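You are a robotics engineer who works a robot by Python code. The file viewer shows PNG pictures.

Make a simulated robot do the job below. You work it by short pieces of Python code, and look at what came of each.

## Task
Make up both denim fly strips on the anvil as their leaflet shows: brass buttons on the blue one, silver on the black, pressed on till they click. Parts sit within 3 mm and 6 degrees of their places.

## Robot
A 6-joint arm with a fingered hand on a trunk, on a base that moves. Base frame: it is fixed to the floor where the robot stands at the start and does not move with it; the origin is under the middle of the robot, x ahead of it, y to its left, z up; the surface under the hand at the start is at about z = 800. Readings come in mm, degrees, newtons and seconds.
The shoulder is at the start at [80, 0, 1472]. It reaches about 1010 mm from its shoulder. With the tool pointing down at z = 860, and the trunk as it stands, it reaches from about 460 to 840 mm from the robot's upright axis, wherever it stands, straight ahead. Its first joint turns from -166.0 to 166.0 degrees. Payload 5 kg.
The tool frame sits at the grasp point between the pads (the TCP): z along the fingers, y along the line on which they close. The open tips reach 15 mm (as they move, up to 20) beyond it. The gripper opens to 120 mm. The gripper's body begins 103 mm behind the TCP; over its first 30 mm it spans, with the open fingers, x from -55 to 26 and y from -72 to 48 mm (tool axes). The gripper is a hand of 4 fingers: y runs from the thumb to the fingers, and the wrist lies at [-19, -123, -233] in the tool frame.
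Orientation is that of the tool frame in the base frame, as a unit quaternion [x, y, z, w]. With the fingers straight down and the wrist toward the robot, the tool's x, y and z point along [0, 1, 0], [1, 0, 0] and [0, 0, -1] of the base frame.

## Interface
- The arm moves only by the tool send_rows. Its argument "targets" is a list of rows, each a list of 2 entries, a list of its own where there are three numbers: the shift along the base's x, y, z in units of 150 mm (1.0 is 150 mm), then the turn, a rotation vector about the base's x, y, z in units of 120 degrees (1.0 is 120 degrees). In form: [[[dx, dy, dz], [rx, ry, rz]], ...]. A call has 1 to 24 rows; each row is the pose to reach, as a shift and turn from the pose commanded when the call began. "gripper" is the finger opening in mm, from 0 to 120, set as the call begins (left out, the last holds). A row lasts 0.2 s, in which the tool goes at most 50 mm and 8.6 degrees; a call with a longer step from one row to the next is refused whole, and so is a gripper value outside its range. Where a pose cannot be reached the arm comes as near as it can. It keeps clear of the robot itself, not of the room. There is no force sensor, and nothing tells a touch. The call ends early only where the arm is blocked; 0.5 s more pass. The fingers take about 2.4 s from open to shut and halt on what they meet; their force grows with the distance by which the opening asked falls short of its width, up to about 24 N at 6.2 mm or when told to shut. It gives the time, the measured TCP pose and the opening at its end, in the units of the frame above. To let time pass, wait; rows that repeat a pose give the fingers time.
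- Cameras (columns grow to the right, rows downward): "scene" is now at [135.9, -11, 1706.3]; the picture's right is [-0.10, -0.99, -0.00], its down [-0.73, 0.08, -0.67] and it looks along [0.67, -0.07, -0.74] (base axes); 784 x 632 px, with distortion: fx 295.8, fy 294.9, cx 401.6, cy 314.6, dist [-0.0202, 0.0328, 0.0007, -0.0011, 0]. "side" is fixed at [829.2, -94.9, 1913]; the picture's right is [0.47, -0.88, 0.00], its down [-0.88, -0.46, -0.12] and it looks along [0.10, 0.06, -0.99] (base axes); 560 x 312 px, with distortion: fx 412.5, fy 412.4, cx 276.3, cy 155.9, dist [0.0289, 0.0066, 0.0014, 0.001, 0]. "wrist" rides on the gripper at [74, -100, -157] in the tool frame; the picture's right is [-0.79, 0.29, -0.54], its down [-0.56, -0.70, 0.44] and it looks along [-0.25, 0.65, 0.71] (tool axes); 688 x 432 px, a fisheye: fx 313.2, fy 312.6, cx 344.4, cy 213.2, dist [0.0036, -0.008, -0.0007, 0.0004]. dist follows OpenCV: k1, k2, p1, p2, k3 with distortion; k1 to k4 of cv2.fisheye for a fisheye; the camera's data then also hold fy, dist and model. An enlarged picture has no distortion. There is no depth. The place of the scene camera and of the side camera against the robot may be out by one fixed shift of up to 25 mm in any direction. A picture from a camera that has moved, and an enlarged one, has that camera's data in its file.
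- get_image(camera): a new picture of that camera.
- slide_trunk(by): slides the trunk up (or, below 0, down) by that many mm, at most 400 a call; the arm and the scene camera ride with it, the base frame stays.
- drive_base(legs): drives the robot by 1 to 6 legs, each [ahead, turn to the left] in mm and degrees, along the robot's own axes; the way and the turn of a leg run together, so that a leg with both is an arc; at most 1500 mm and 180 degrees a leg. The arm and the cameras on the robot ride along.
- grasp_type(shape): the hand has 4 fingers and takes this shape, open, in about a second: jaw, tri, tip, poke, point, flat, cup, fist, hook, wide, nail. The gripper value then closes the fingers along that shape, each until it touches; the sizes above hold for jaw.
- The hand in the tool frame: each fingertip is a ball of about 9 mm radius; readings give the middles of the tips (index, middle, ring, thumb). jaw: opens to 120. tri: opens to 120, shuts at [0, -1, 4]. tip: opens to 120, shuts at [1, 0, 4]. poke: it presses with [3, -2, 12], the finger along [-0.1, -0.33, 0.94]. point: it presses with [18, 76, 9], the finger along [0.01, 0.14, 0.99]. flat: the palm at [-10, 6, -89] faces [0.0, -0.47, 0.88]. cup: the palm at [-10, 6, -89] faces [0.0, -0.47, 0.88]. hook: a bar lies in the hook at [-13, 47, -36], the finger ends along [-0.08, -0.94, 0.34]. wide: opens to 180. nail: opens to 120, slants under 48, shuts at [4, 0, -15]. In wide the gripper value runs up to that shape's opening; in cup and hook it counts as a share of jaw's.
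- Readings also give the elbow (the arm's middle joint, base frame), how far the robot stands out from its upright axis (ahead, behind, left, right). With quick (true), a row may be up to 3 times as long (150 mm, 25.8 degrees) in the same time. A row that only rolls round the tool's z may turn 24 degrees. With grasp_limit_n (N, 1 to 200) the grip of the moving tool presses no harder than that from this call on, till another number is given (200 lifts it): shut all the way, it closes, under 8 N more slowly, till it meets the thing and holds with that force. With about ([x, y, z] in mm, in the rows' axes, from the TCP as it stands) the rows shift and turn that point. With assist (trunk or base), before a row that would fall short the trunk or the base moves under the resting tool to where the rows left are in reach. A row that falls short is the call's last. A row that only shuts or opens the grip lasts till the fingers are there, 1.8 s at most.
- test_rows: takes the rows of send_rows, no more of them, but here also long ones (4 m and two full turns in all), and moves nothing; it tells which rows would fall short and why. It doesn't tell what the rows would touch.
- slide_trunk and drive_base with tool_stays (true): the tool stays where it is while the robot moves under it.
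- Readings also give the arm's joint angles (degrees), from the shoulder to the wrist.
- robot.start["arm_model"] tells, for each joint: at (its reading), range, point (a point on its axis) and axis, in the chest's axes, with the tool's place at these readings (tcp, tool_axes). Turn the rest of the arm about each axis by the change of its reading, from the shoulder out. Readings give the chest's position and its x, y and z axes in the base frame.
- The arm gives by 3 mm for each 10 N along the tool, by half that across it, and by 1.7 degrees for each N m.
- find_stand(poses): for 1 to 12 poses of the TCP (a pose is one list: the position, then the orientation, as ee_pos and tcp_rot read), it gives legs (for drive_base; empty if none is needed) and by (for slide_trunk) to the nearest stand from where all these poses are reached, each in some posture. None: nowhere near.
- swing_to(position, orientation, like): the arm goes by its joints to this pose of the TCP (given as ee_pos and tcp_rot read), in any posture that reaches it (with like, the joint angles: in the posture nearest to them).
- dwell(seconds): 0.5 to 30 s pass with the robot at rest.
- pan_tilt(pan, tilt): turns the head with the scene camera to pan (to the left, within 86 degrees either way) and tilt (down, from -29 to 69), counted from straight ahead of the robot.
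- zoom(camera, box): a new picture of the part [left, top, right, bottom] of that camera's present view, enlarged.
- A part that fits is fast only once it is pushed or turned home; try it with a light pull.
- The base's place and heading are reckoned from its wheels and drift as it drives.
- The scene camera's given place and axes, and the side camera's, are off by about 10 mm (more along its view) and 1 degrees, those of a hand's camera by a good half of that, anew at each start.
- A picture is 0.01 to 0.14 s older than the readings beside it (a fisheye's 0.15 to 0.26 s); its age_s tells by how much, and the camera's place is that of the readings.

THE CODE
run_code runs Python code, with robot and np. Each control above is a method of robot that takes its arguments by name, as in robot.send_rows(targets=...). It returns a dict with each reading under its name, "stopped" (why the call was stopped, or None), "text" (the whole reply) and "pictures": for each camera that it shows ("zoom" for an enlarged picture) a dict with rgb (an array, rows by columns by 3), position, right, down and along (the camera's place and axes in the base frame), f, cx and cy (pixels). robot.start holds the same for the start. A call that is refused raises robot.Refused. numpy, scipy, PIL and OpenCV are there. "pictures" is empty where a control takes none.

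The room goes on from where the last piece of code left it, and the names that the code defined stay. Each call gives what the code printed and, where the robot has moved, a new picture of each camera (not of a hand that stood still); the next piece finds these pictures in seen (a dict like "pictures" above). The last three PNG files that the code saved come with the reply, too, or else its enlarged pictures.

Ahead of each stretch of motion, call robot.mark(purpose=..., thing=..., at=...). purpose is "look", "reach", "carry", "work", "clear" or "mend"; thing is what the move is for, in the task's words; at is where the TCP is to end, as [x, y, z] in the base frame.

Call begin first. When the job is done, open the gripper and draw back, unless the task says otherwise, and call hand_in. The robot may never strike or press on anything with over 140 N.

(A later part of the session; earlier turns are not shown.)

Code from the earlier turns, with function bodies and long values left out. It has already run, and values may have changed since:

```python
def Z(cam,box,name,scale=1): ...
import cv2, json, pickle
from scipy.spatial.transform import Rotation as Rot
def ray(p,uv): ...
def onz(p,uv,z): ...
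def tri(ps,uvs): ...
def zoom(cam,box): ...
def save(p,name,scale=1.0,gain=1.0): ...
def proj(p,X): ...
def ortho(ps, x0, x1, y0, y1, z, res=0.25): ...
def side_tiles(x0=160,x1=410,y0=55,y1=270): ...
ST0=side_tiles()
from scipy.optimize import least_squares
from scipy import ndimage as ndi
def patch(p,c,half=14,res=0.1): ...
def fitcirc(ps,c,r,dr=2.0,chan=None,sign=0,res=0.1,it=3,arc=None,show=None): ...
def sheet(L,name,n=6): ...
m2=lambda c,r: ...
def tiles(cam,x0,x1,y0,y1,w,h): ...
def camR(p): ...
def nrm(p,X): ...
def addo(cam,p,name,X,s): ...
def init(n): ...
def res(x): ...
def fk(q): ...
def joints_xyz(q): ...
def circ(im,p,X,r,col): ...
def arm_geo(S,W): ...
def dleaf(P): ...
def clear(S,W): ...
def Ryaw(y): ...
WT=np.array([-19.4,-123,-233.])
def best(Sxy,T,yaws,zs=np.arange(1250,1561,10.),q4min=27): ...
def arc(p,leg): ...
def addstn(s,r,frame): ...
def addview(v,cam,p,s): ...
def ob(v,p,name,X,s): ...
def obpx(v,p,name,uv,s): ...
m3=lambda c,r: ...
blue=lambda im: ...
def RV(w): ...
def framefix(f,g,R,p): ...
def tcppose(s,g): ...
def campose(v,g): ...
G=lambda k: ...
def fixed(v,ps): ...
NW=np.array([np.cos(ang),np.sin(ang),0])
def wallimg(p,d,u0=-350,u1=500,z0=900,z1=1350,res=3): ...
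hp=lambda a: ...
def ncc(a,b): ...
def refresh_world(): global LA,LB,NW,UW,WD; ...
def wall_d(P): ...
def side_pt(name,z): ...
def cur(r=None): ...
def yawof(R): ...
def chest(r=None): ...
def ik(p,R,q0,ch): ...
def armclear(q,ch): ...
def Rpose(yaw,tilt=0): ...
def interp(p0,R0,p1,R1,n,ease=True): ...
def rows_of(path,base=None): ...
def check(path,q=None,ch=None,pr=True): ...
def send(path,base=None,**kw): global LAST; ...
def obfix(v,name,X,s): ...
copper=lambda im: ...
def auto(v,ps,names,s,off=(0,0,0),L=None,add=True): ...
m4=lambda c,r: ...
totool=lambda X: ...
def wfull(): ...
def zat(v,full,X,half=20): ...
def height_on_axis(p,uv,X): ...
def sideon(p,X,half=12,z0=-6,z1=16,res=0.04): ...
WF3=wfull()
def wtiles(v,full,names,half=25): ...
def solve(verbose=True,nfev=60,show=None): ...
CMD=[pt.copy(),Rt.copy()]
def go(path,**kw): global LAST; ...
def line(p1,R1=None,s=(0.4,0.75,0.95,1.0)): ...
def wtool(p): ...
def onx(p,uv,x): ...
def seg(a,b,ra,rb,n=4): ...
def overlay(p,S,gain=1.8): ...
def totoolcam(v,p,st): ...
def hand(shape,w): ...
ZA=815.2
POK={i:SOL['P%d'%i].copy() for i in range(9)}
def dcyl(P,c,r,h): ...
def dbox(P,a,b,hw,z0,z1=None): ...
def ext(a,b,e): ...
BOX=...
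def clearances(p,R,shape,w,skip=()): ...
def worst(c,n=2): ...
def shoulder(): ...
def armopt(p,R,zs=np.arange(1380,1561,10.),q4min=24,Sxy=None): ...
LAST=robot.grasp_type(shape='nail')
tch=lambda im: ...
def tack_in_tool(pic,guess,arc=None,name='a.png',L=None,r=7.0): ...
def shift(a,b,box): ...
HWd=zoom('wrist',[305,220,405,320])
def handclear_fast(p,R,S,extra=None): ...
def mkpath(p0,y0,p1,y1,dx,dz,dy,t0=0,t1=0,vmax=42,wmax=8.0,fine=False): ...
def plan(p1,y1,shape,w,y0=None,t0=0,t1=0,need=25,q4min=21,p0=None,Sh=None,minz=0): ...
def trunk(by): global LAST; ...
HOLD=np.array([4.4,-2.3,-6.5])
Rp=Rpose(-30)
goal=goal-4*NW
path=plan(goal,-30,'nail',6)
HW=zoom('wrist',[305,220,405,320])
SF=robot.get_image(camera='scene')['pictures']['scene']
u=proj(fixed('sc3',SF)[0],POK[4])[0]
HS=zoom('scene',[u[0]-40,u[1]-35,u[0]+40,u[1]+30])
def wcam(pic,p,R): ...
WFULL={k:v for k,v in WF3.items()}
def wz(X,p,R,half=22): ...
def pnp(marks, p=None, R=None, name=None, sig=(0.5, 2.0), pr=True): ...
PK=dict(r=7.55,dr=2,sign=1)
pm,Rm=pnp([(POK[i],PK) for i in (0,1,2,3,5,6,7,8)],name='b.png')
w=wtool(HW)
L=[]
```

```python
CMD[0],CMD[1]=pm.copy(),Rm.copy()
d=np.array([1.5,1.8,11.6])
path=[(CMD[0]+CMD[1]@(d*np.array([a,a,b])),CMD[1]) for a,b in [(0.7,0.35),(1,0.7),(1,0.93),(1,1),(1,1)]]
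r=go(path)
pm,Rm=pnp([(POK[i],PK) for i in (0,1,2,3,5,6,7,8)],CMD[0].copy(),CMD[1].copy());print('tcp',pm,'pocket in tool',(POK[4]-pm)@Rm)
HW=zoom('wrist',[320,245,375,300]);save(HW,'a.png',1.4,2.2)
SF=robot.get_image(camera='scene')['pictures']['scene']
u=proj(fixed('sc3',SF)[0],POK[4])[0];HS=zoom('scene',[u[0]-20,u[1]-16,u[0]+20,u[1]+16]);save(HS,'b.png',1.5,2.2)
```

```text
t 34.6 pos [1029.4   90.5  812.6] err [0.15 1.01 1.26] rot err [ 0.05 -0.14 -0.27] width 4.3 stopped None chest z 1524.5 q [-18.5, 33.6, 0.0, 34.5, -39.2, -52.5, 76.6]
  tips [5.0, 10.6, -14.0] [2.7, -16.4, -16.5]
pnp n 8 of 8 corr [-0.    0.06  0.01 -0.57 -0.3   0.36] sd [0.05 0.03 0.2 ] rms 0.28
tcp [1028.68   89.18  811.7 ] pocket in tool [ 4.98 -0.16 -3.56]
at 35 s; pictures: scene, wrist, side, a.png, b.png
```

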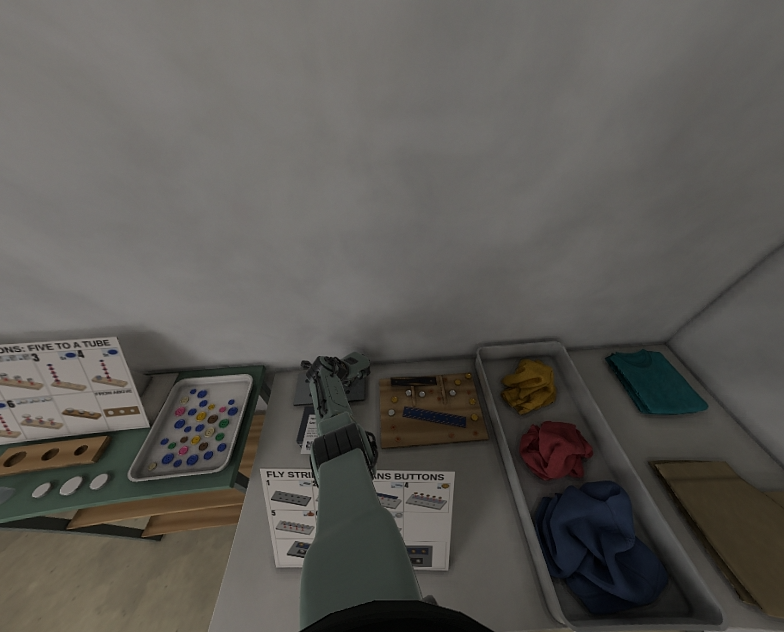

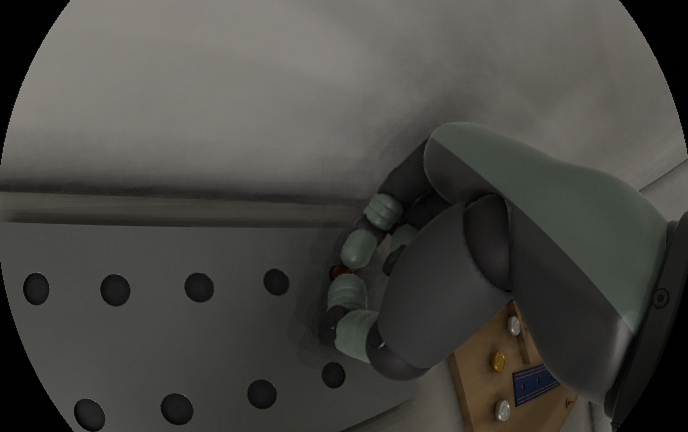

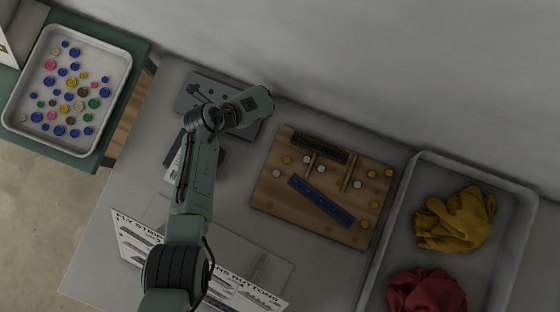

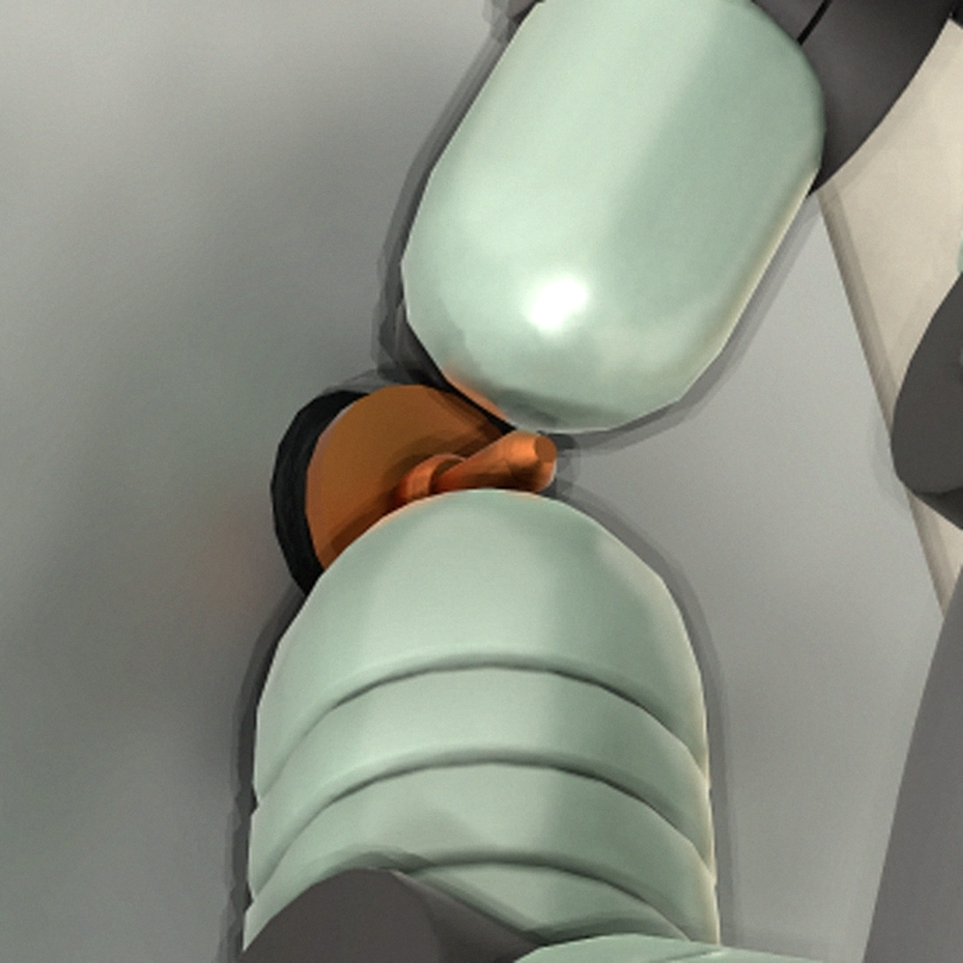

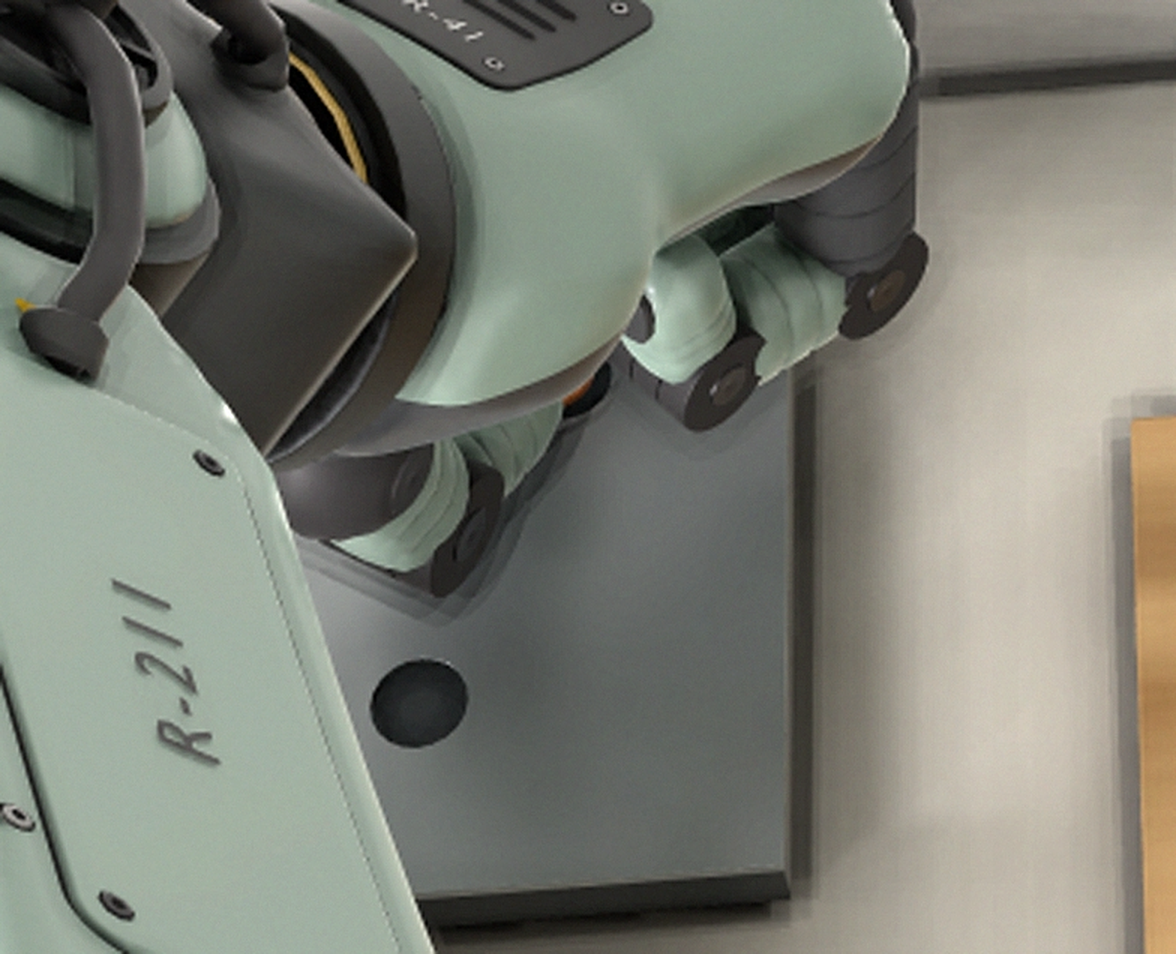

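```python
def scam(pic):
    m=G(('m','scene'));Rn=camR(pic);q=dict(pic);q['position']=pic['position']+Rn@m[3:];q['right'],q['down'],q['along']=(Rn@RV(m[:3])).T;return q
def sil_res(cam,uv,c,r=7.0,th=1.9):
    # distance of picture points from the outline of a flat cylinder (bottom centre c, upright in cam's frame with z up)
    a=onz(cam,uv,c[2])[:,:2]-c[:2];b=onz(cam,uv,c[2]+th)[:,:2]-c[:2];d=b-a
    t=np.clip(-(a*d).sum(1)/(d*d).sum(1),0,1);return np.linalg.norm(a+d*t[:,None],axis=1)-r
def edgepts(cam,c,angles,r=7.0,dr=1.6,chan=tch,minedge=0):
    g=ndi.gaussian_filter(chan(cam['rgb'].astype(float)),1.0);out=[];rs=np.arange(r-dr,r+dr,0.03)
    for a in np.radians(angles):
        P=c+np.outer(rs,[np.cos(a),np.sin(a),0]);uv=proj(cam,P);v=ndi.map_coordinates(g,[uv[:,1],uv[:,0]],order=1);dv=-np.gradient(v);j=dv.argmax()
        if 2<j<len(rs)-3 and v[:max(j-5,1)].mean()-v[j+3:].mean()>minedge: out.append(uv[j])
    return np.array(out)
s=scam(HS);c8=fitcirc([s],POK[8],**PK)[0];s['position']=s['position']+(POK[8]-c8);print('scene shift',POK[8]-c8,'P4 edge check',np.linalg.norm(onz(s,np.array([[610,385],[597,405],[580,417]])/1.5,ZA)[:,:2]-POK[4][:2],axis=1))
w=wcam(HW,pm,Rm);c0=pm+Rm@[4.4,-0.5,-5.2]
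aw=yawof(Rm)+90-np.arange(-35,100,4.)
ew=edgepts(w,c0+[0,0,0.9],aw,minedge=10);es=edgepts(s,c0+[0,0,0.9],np.arange(205,265,4.),minedge=6)
print(len(ew),len(es))
f=least_squares(lambda c:np.r_[sil_res(w,ew,c),sil_res(s,es,c)*0.6],c0,loss='cauchy',f_scale=0.15);print('bottom centre - pocket',f.x-POK[4],'in tool',(f.x-pm)@Rm,np.abs(f.fun).mean())
print('pin tip at that height',onz(w,np.array([541,449])/1.4,f.x[2]+11.4)-f.x)
def drawpts(cam,e,name,sc=1.4):
    im=np.clip(cam['rgb']*2.2,0,255).astype(np.uint8).copy()
    for q in e: cv2.circle(im,(int(round(q[0])),int(round(q[1]))),1,(0,255,0),-1)
    save(im,name,sc)
drawpts(w,ew,'a.png');drawpts(s,es,'b.png')
```

```text
scene shift [0.2  0.16 0.  ] P4 edge check [7.69 7.74 7.98]
34 1
bottom centre - pocket [-1.87  1.76  4.69] in tool [ 5.59 -2.66 -8.25] 0.12308278839134995
pin tip at that height [[ 0.34  0.46 11.4 ]]
at 35 s; pictures: a.png, b.png
```

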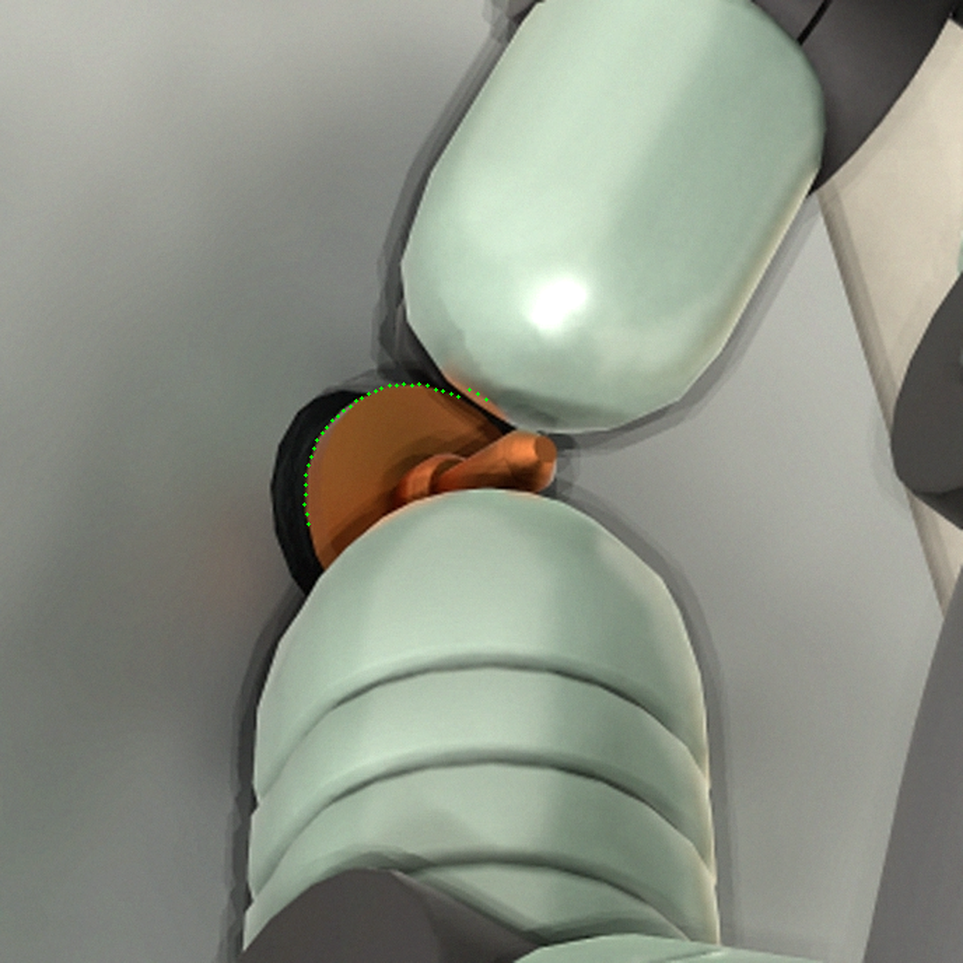

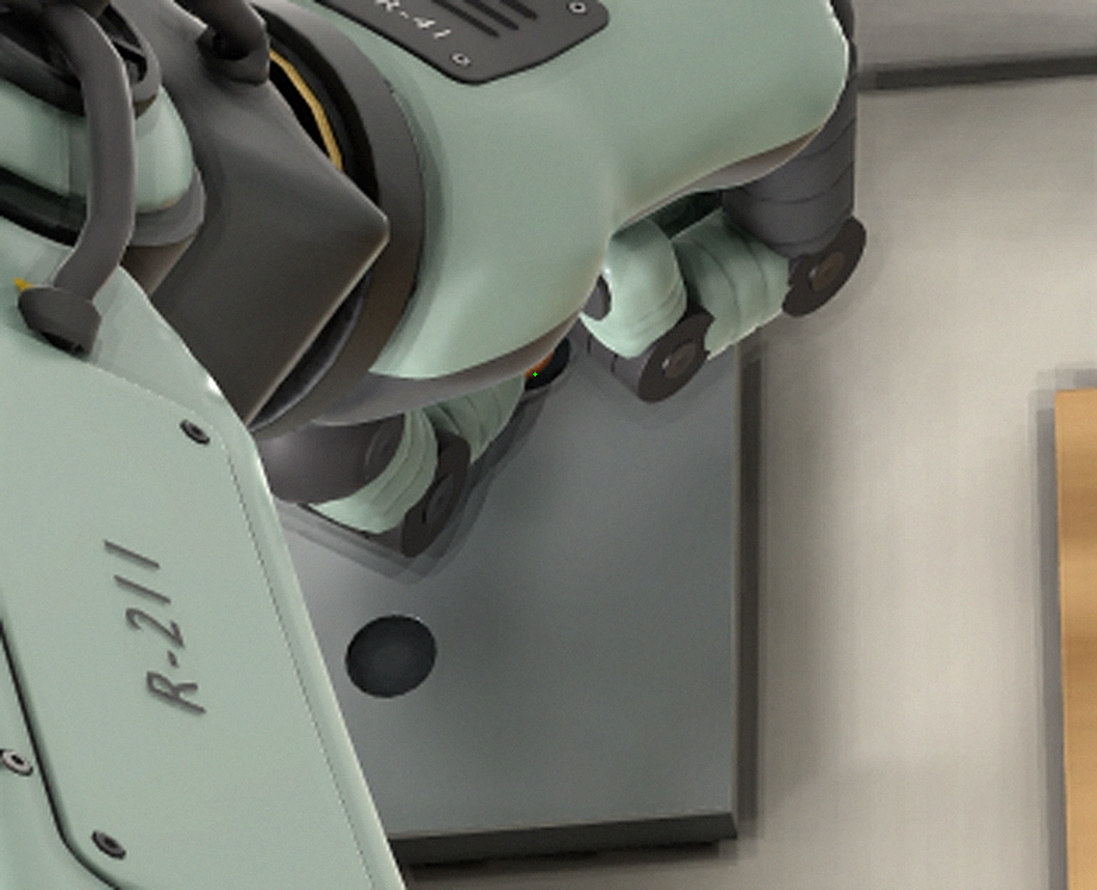

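```python
es=edgepts(s,POK[4]+[0,0,0],np.arange(205,255,4.),r=5.3,dr=1.8,minedge=4);print(len(es))
ew2=ew[:-3]
for e_ in (es,np.array([[592,383],[583,396],[568,404]])/1.5):
    f=least_squares(lambda c:np.r_[sil_res(w,ew2,c),sil_res(s,e_,c)],c0,loss='soft_l1',f_scale=0.15);print('bottom centre - pocket',f.x-POK[4],'in tool',(f.x-pm)@Rm,np.abs(f.fun).mean())
    print('pin tip at that height',onz(w,np.array([541,449])/1.4,f.x[2]+11.4)-f.x)
im=np.clip(s['rgb']*2.2,0,255).astype(np.uint8)[220:300,350:430];im=cv2.resize(im,None,fx=10,fy=10,interpolation=cv2.INTER_CUBIC)
for q in es: cv2.circle(im,(int((q[0]-350+.5)*10),int((q[1]-220+.5)*10)),3,(0,255,0),-1)
for a in np.radians(np.arange(0,360,8)):
    q=proj(s,POK[4]+[7.55*np.cos(a),7.55*np.sin(a),0])[0];cv2.circle(im,(int((q[0]-350+.5)*10),int((q[1]-220+.5)*10)),2,(255,255,0),-1)
save(im,'a.png')
```

```text
13
bottom centre - pocket [-1.89  1.71  4.5 ] in tool [ 5.53 -2.64 -8.06] 0.11566367512358798
pin tip at that height [[ 0.42  0.37 11.4 ]]
bottom centre - pocket [-1.75  1.42  4.05] in tool [ 5.35 -2.38 -7.61] 0.10966162089078357
pin tip at that height [[ 0.44  0.31 11.4 ]]
at 35 s; pictures: a.png
```

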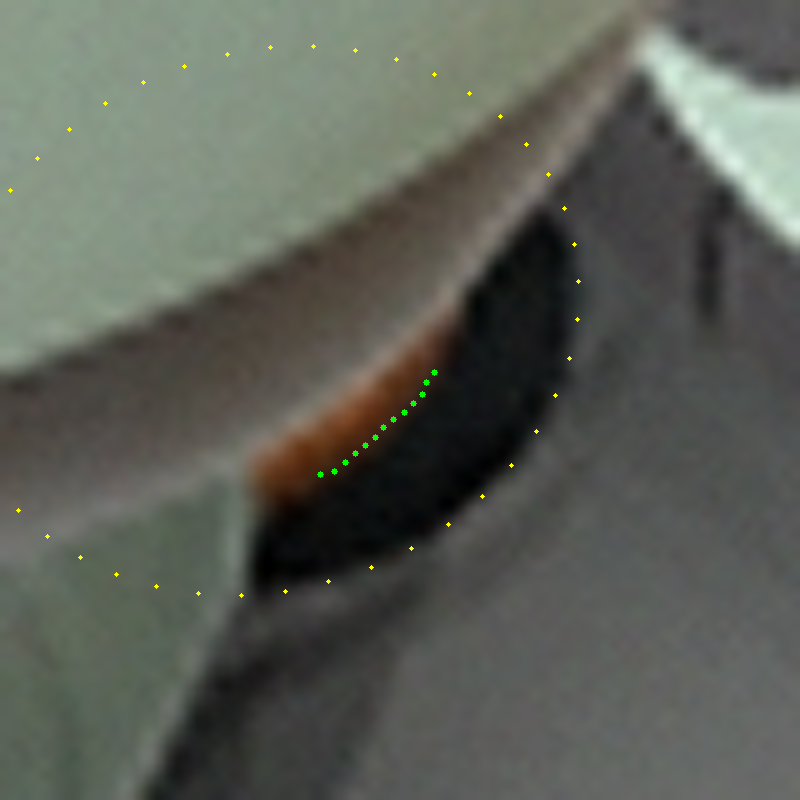

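```python
HOLD=np.array([5.4,-2.5,-7.8])
def nudge(d,rows=((0.8,0.4),(1,0.85),(1,1),(1,1)),**kw):
    d=np.array(d,float);return go([(CMD[0]+d*[a,a,b],CMD[1]) for a,b in rows],**kw)
def held_tack(pm,Rm,zb=-7.8,name='a.png',guess=None):
    HW=zoom('wrist',[320,245,375,300]);w=wcam(HW,pm,Rm);g=np.array([HOLD[0],HOLD[1],zb]) if guess is None else np.array([*guess,zb]);c0=pm+Rm@g
    for dr in (2.2,1.0):
        e=edgepts(w,c0+[0,0,0.9],yawof(Rm)+90-np.arange(-35,85,4.),r=7.2,dr=dr,minedge=10)
        f=least_squares(lambda c:sil_res(w,e,np.r_[c,c0[2]]),c0[:2],loss='cauchy',f_scale=0.15);c0=np.r_[f.x,c0[2]]
    if name: drawpts(w,e,name)
    print('held tack in tool',(c0-pm)@Rm,'n',len(e),'res',round(float(np.abs(f.fun).mean()),2))
    return c0
r=nudge([1.85,-1.55,-3.0])
pm,Rm=pnp([(POK[i],PK) for i in (0,1,2,3,5,6,7,8)],CMD[0].copy(),CMD[1].copy());print('tcp',pm,'pocket in tool',(POK[4]-pm)@Rm)
c=held_tack(pm,Rm);print('tack - pocket',c-POK[4])
u=proj(fixed('sc3',SF)[0],POK[4])[0];HS=zoom('scene',[u[0]-20,u[1]-16,u[0]+20,u[1]+16]);save(HS['rgb'][200:330,330:460],'b.png',6,2.2)
```

```text
t 35.5 pos [1031.    88.9  810.6] err [-0.1   0.96  2.26] rot err [ 0.21 -0.19 -0.27] width 4.4 stopped None chest z 1524.5 q [-18.3, 34.7, 0.0, 31.7, -40.0, -51.0, 77.8]
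  tips [5.3, 9.9, -14.2] [2.7, -16.4, -16.5]
pnp n 8 of 8 corr [ 0.06  0.01 -0.02 -0.05 -0.22  0.69] sd [0.05 0.03 0.21] rms 0.3
tcp [1031.05   87.72  809.03] pocket in tool [ 5.09 -2.95 -6.22]
held tack in tool [ 5.37 -2.42 -7.8 ] n 29 res 0.1
tack - pocket [ 0.6  -0.02  1.58]
at 36 s; pictures: scene, wrist, side, a.png, b.png
```

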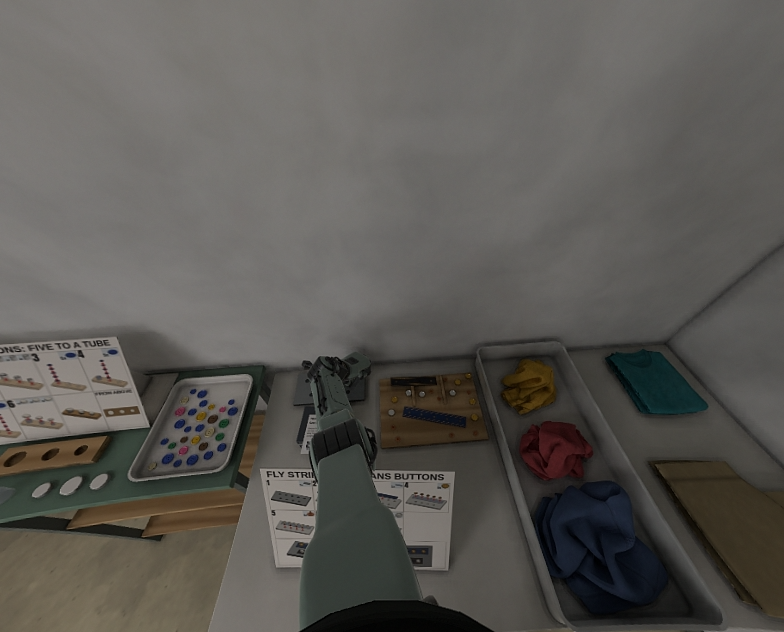

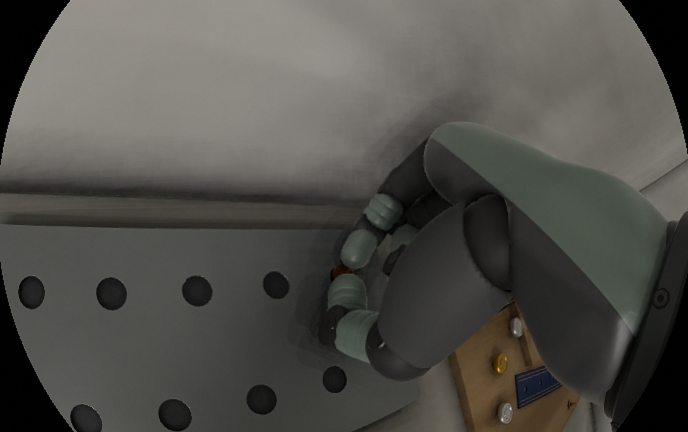

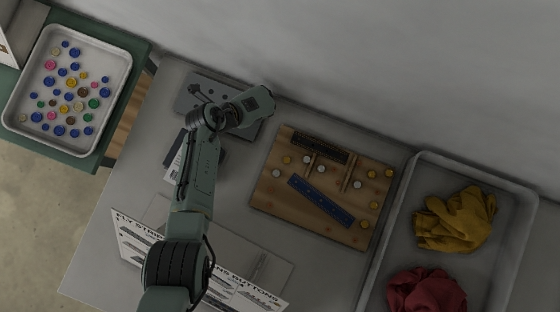

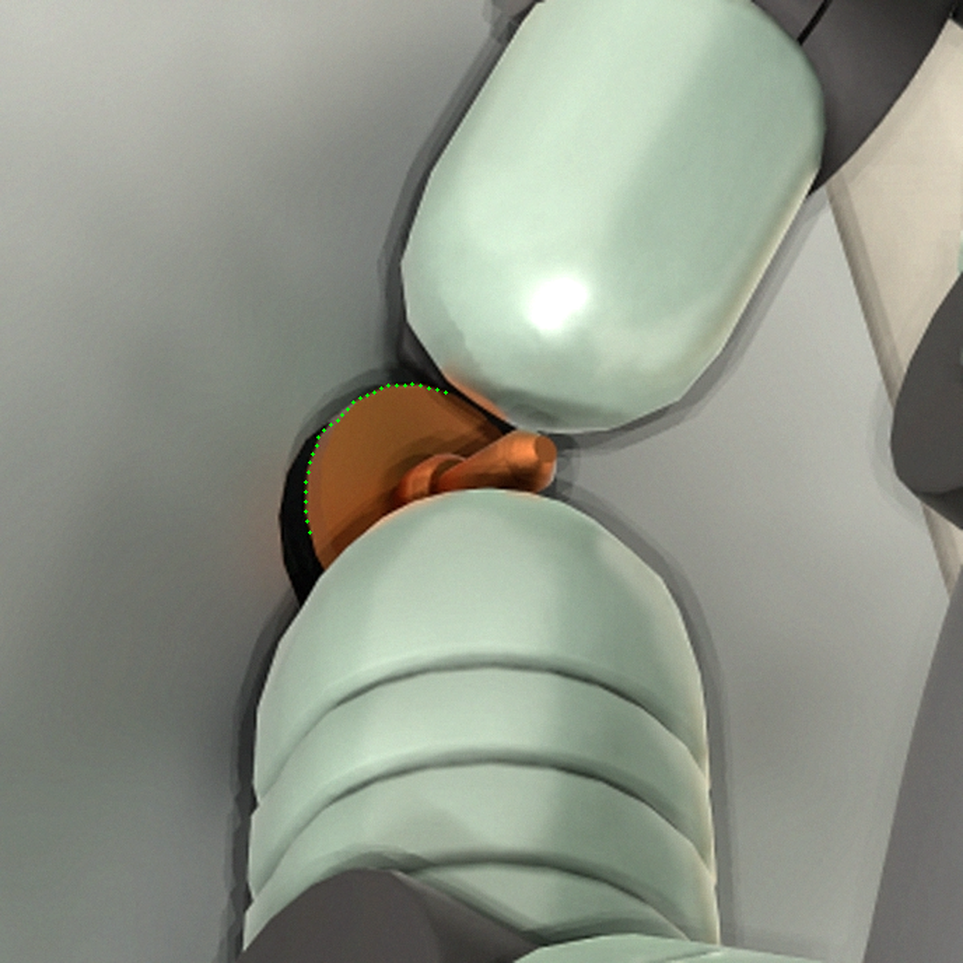

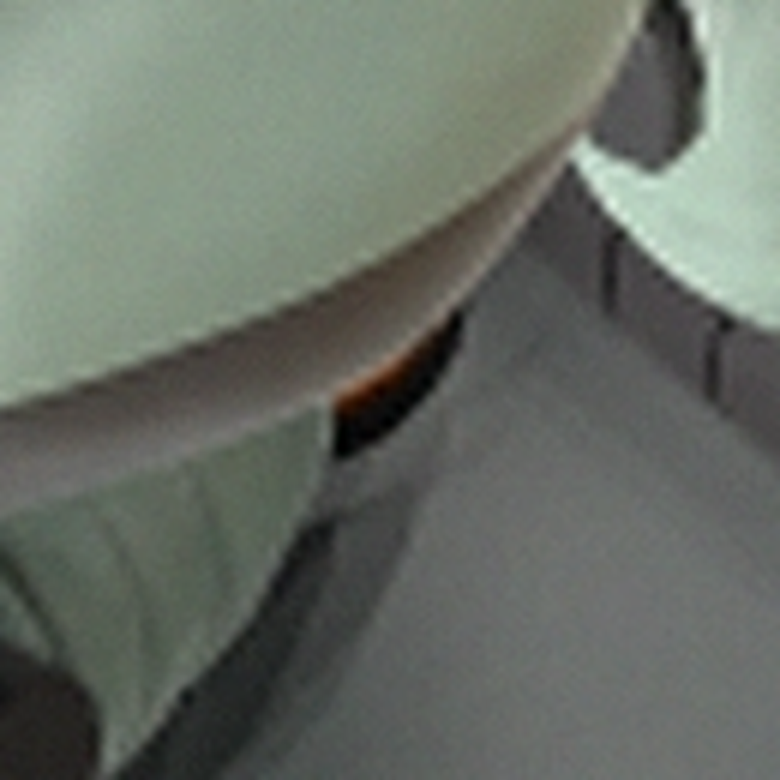

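```python
r=nudge([-0.6,0,-0.9],rows=((1,0.5),(1,1),(1,1)))
pm,Rm=pnp([(POK[i],PK) for i in (0,1,2,3,6,7,8)],CMD[0].copy(),CMD[1].copy());print('tcp',pm,'pocket in tool',(POK[4]-pm)@Rm)
c=held_tack(pm,Rm,name='b.png');print('tack - pocket',c-POK[4])
if np.linalg.norm((c-POK[4])[:2])<0.45:
    robot.mark(purpose='clear',thing='first tack in its pocket',at=CMD[0].tolist())
    r=go([(CMD[0],CMD[1])]*3,gripper=14)
    save(zoom('wrist',[320,245,375,300]),'a.png',1.4,2.2)
```

```text
t 36.7 pos [1030.    89.5  808.2] err [-0.5   1.56  0.76] rot err [ 0.21 -0.19 -0.27] width 4.9 stopped None chest z 1524.5 q [-18.3, 34.7, 0.0, 31.7, -40.0, -51.0, 77.9]
  tips [5.3, 9.9, -14.2] [2.7, -16.4, -16.5]
pnp n 7 of 7 corr [ 0.09 -0.   -0.   -0.32 -0.26  0.62] sd [0.05 0.03 0.21] rms 0.23
tcp [1030.18   87.68  808.06] pocket in tool [ 5.56 -2.21 -7.19]
held tack in tool [ 5.52 -2.69 -7.8 ] n 30 res 0.06
tack - pocket [-0.44  0.21  0.61]
at 37 s; pictures: scene, wrist, side, b.png
```

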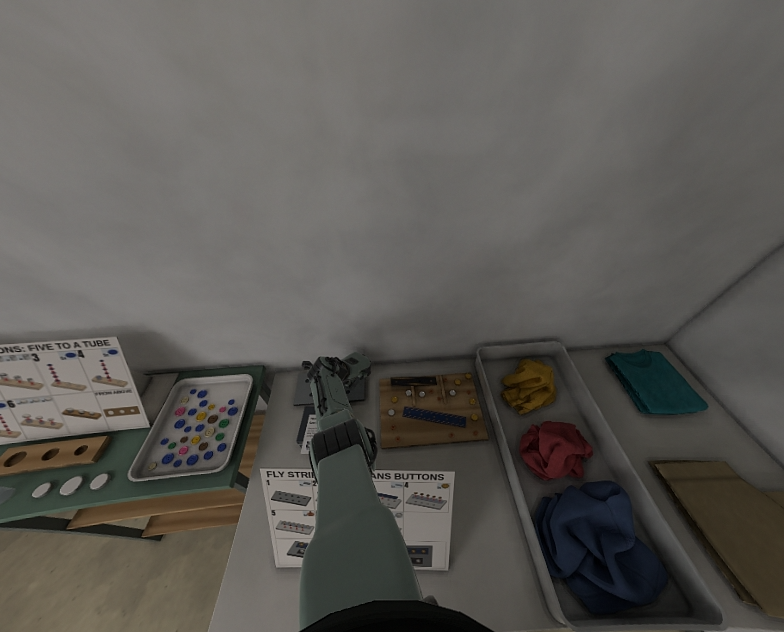

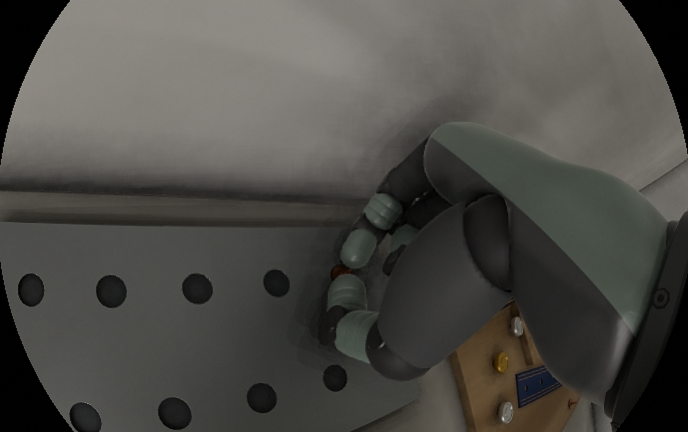

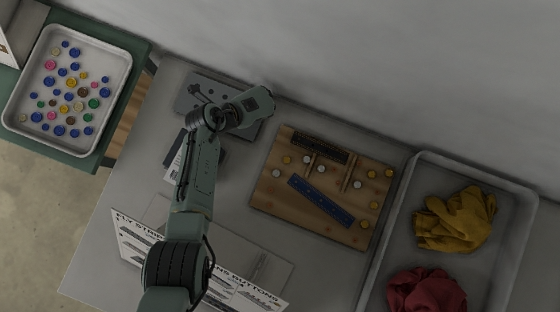

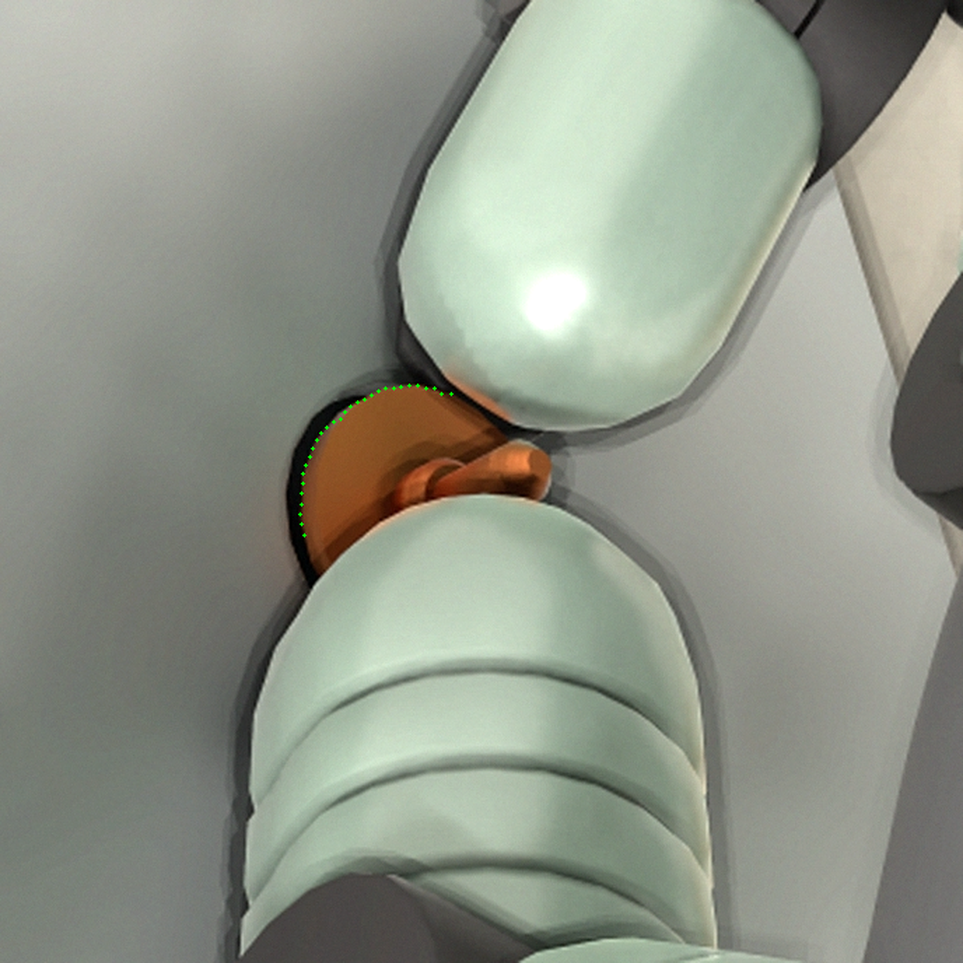

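```python
robot.mark(purpose='clear',thing='first tack in its pocket',at=CMD[0].tolist())
r=go([(CMD[0],CMD[1])]*3,gripper=16)
HW=zoom('wrist',[320,245,375,300]);save(HW,'a.png',1.4,2.2)
u=proj(fixed('sc3',SF)[0],POK[4])[0];HS=zoom('scene',[u[0]-20,u[1]-16,u[0]+20,u[1]+16]);save(HS['rgb'][200:330,330:460],'b.png',6,2.2)
```

```text
t 38.6 pos [1030.9   89.9  806.4] err [ 0.4   1.96 -1.04] rot err [ 0.05 -0.14 -0.27] width 16.0 stopped None chest z 1524.4 q [-18.3, 34.8, 0.0, 31.3, -40.1, -50.8, 78.0]
  tips [5.1, 14.1, -16.4] [3.0, -18.6, -18.5]
at 39 s; pictures: scene, wrist, side, a.png, b.png
```

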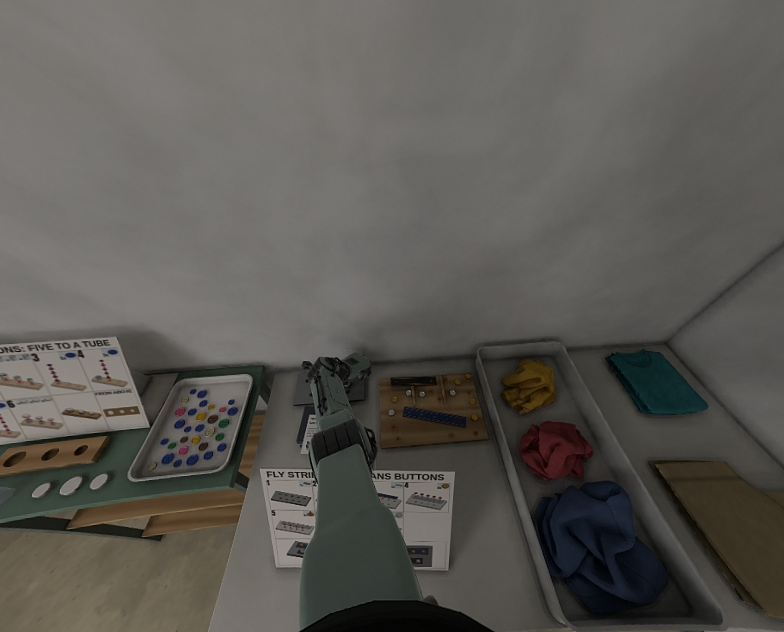

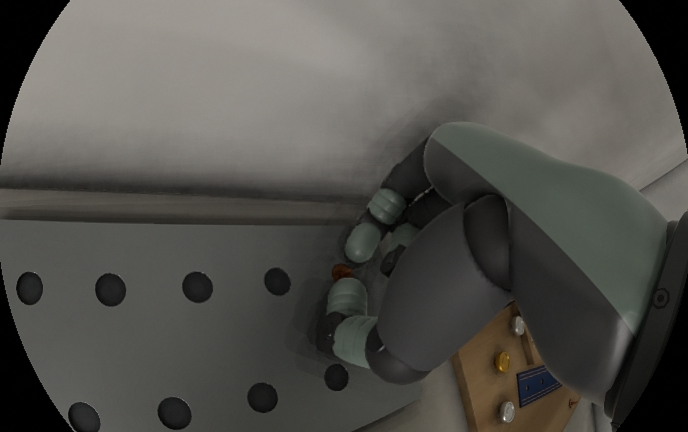

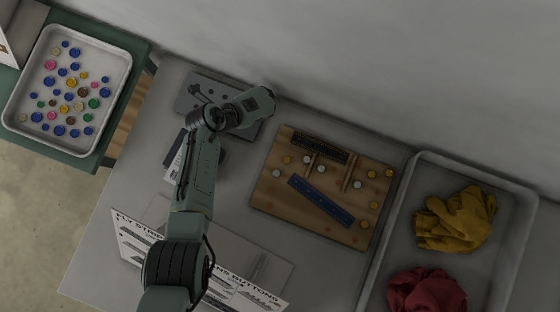

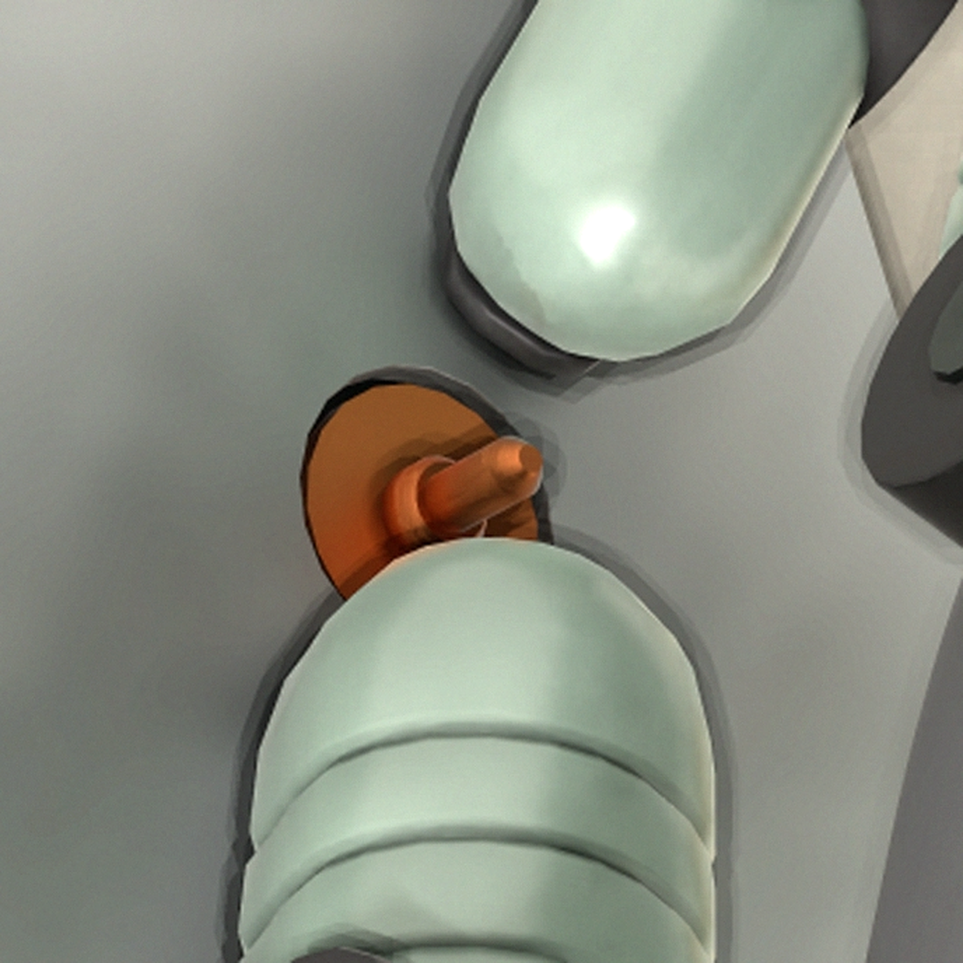

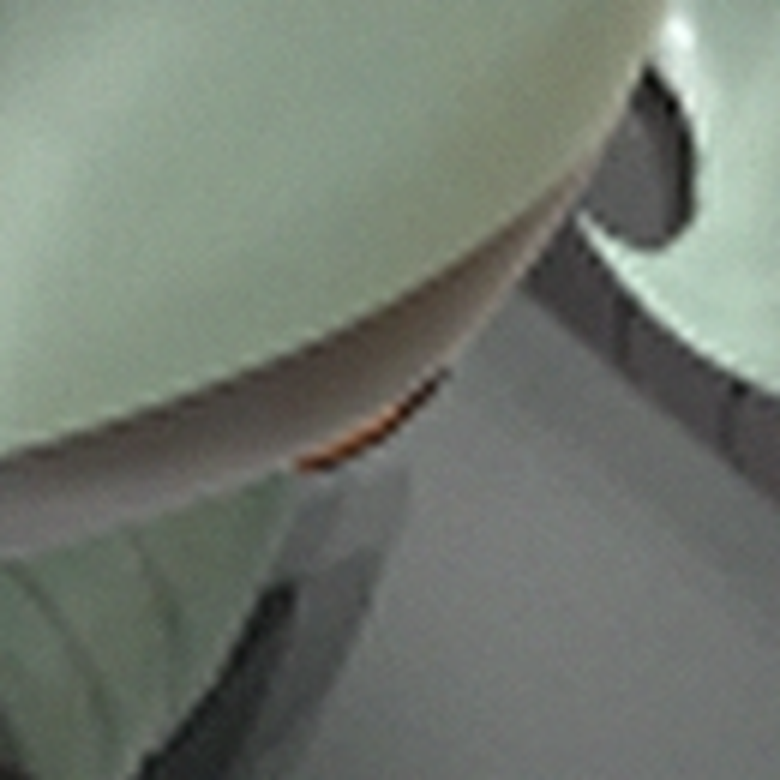

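```python
pm,Rm=pnp([(POK[i],PK) for i in (0,1,2,3,6,7,8)],CMD[0].copy(),CMD[1].copy())
w=wcam(HW,pm,Rm);print('pin tip',height_on_axis(w,np.array([531,459])/1.4,POK[4]),ZA)
# anvil outline from the overhead mosaic
o=ortho(fixed('side',ST0),900,1100,30,310,ZA,0.25);save(o,'a.png',gain=1.5)
def Rtilt(yaw,pitch): return Ryaw(yaw)@RV([pitch,0,0])
Rh=Rtilt(7,7);print('index below thumb by',(Rh@[0.5,-70,2])[2]-(Rh@[0,64.4,5])[2],'wrist',Rh@WT)
Rh=Rtilt(7,-7);print('index below thumb by',(Rh@[0.5,-70,2])[2]-(Rh@[0,64.4,5])[2],'wrist',Rh@WT)
```

```text
pnp n 7 of 7 corr [ 0.04  0.05 -0.   -0.62 -0.43 -1.08] sd [0.06 0.03 0.2 ] rms 0.24
pin tip (np.float64(824.2495932233937), np.float64(0.2761055916113028)) 815.2
index below thumb by 19.356878208575786 wrist [-90.63 -30.67 246.25]
index below thumb by -13.401601298727854 wrist [-146.99  -37.59  216.27]
at 39 s; pictures: a.png
```

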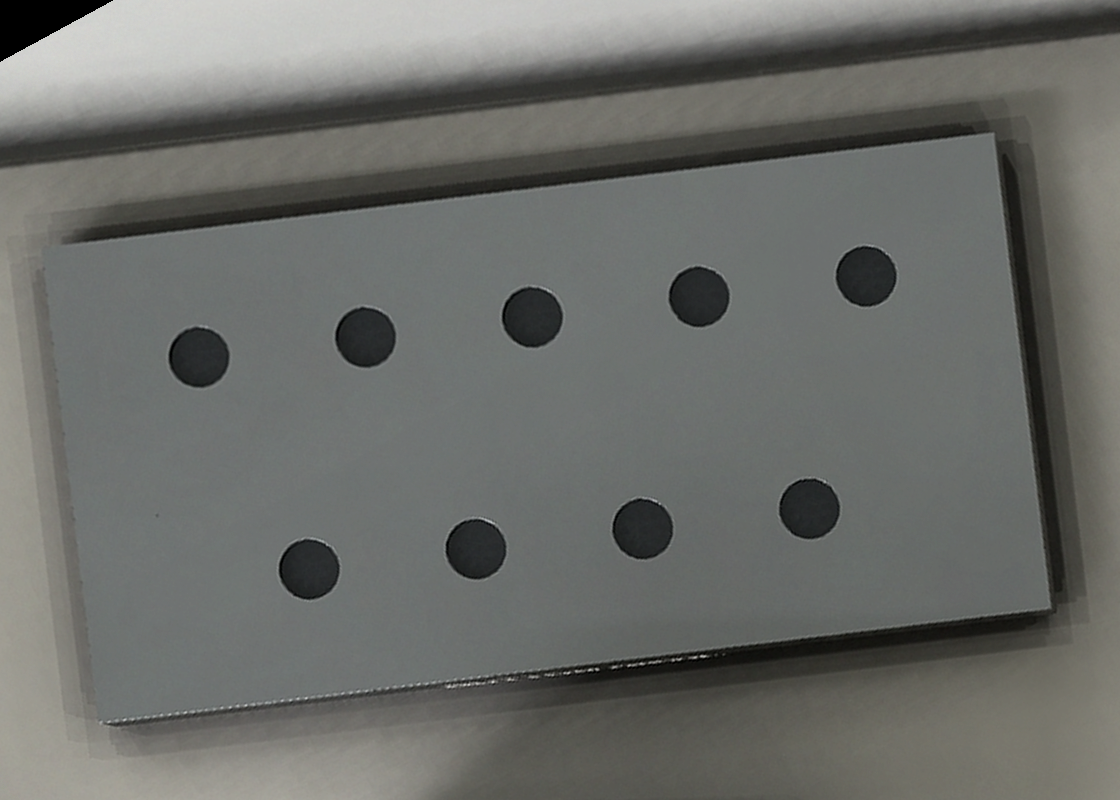

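```python
CMD[0],CMD[1]=pm+[0.3,0.2,0],Rm.copy()
Rh=Rtilt(7,6);IDX=np.array([0,64.4,5.])
tipgoal=POK[2]+45*NW;tipgoal[2]=813.7
hook=tipgoal-Rh@IDX
robot.mark(purpose='reach',thing='anvil, to draw it clear of the wall for the fingers',at=hook.tolist())
trunk(33)
p0,R0=CMD[0].copy(),CMD[1].copy();p1=hook+[0,0,20];wv=Rot.from_matrix(Rh@R0.T).as_rotvec()
path=[]
for s_,b in zip([0.04,0.12,0.25,0.4,0.55,0.7,0.83,0.93,0.98,1,1,1],[0.6,1,1,1,0.95,0.85,0.7,0.5,0.3,0.12,0.03,0]):
    path.append((p0+(p1-p0)*s_+b*(np.array([0,0,14])-16*NW),Rot.from_rotvec(wv*s_).as_matrix()@R0))
check(path)
for i,(p,R) in enumerate(path):
    w_=min(16+50*0.2*(i+1),116);print(round(w_),worst(clearances(p,R,'nail' if w_<50 else 'tip',w_)),end=' | ')
check([(hook,Rh),(hook-20*NW,Rh)])
```

```text
trunk 33 pos [1031.2, 88.9, 839.9] err [1.03 1.19 0.54] chest z 1557.3 q [-18.3, 34.8, 0.0, 31.2, -40.2, -50.7, 78.0] None
[1020.   90.  848.] -28 [-19.  30.   0.  42. -37. -55.  72.] err 0.0 leaf 44 wrist-wall 185
[1011.   96.  854.] -25 [-19.  28.   0.  47. -35. -56.  67.] err 0.0 leaf 34 wrist-wall 194
[1007.  108.  855.] -21 [-19.  27.   0.  49. -32. -55.  61.] err 0.0 leaf 32 wrist-wall 196
[1003.  121.  856.] -15 [-19.  26.   0.  50. -29. -54.  55.] err 0.0 leaf 31 wrist-wall 198
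[1000.  134.  856.] -10 [-20.  26.   0.  51. -26. -52.  48.] err 0.0 leaf 31 wrist-wall 198
[997. 147. 855.] -4 [-20.  27.   0.  50. -22. -51.  42.] err 0.0 leaf 33 wrist-wall 196
[996. 159. 854.] 1 [-20.  28.   0.  49. -19. -49.  36.] err 0.0 leaf 37 wrist-wall 193
[996. 168. 852.] 4 [-20.  29.   0.  46. -16. -47.  31.] err 0.0 leaf 41 wrist-wall 188
[998. 172. 849.] 6 [-20.  30.   0.  44. -15. -46.  29.] err 0.0 leaf 46 wrist-wall 184
[1001.  174.  847.] 7 [-20.  31.   0.  42. -15. -44.  29.] err 0.0 leaf 50 wrist-wall 181
[1002.  175.  846.] 7 [-20.  32.   0.  41. -15. -44.  29.] err 0.0 leaf 52 wrist-wall 179
[1002.  175.  845.] 7 [-20.  32.   0.  40. -15. -44.  29.] err 0.0 leaf 52 wrist-wall 179
26 wall 13 box 73 | 36 wall 16 box 62 | 46 wall 13 box 53 | 56 wall 30 box 56 | 66 wall 28 box 50 | 76 wall 25 box 43 | 86 wall 21 box 39 | 96 wall 17 box 36 | 106 wall 11 box 34 | 116 wall 5 box 32 | 116 wall 3 box 34 | 116 wall 3 box 34 | [1002.  175.  825.] 7 [-20.  35.   0.  30. -17. -37.  32.] err 0.0 leaf 62 wrist-wall 179
[983. 172. 825.] 7 [-20.  29.   0.  41. -16. -42.  31.] err 0.0 leaf 35 wrist-wall 199
at 40 s; pictures: scene, wrist, side
```

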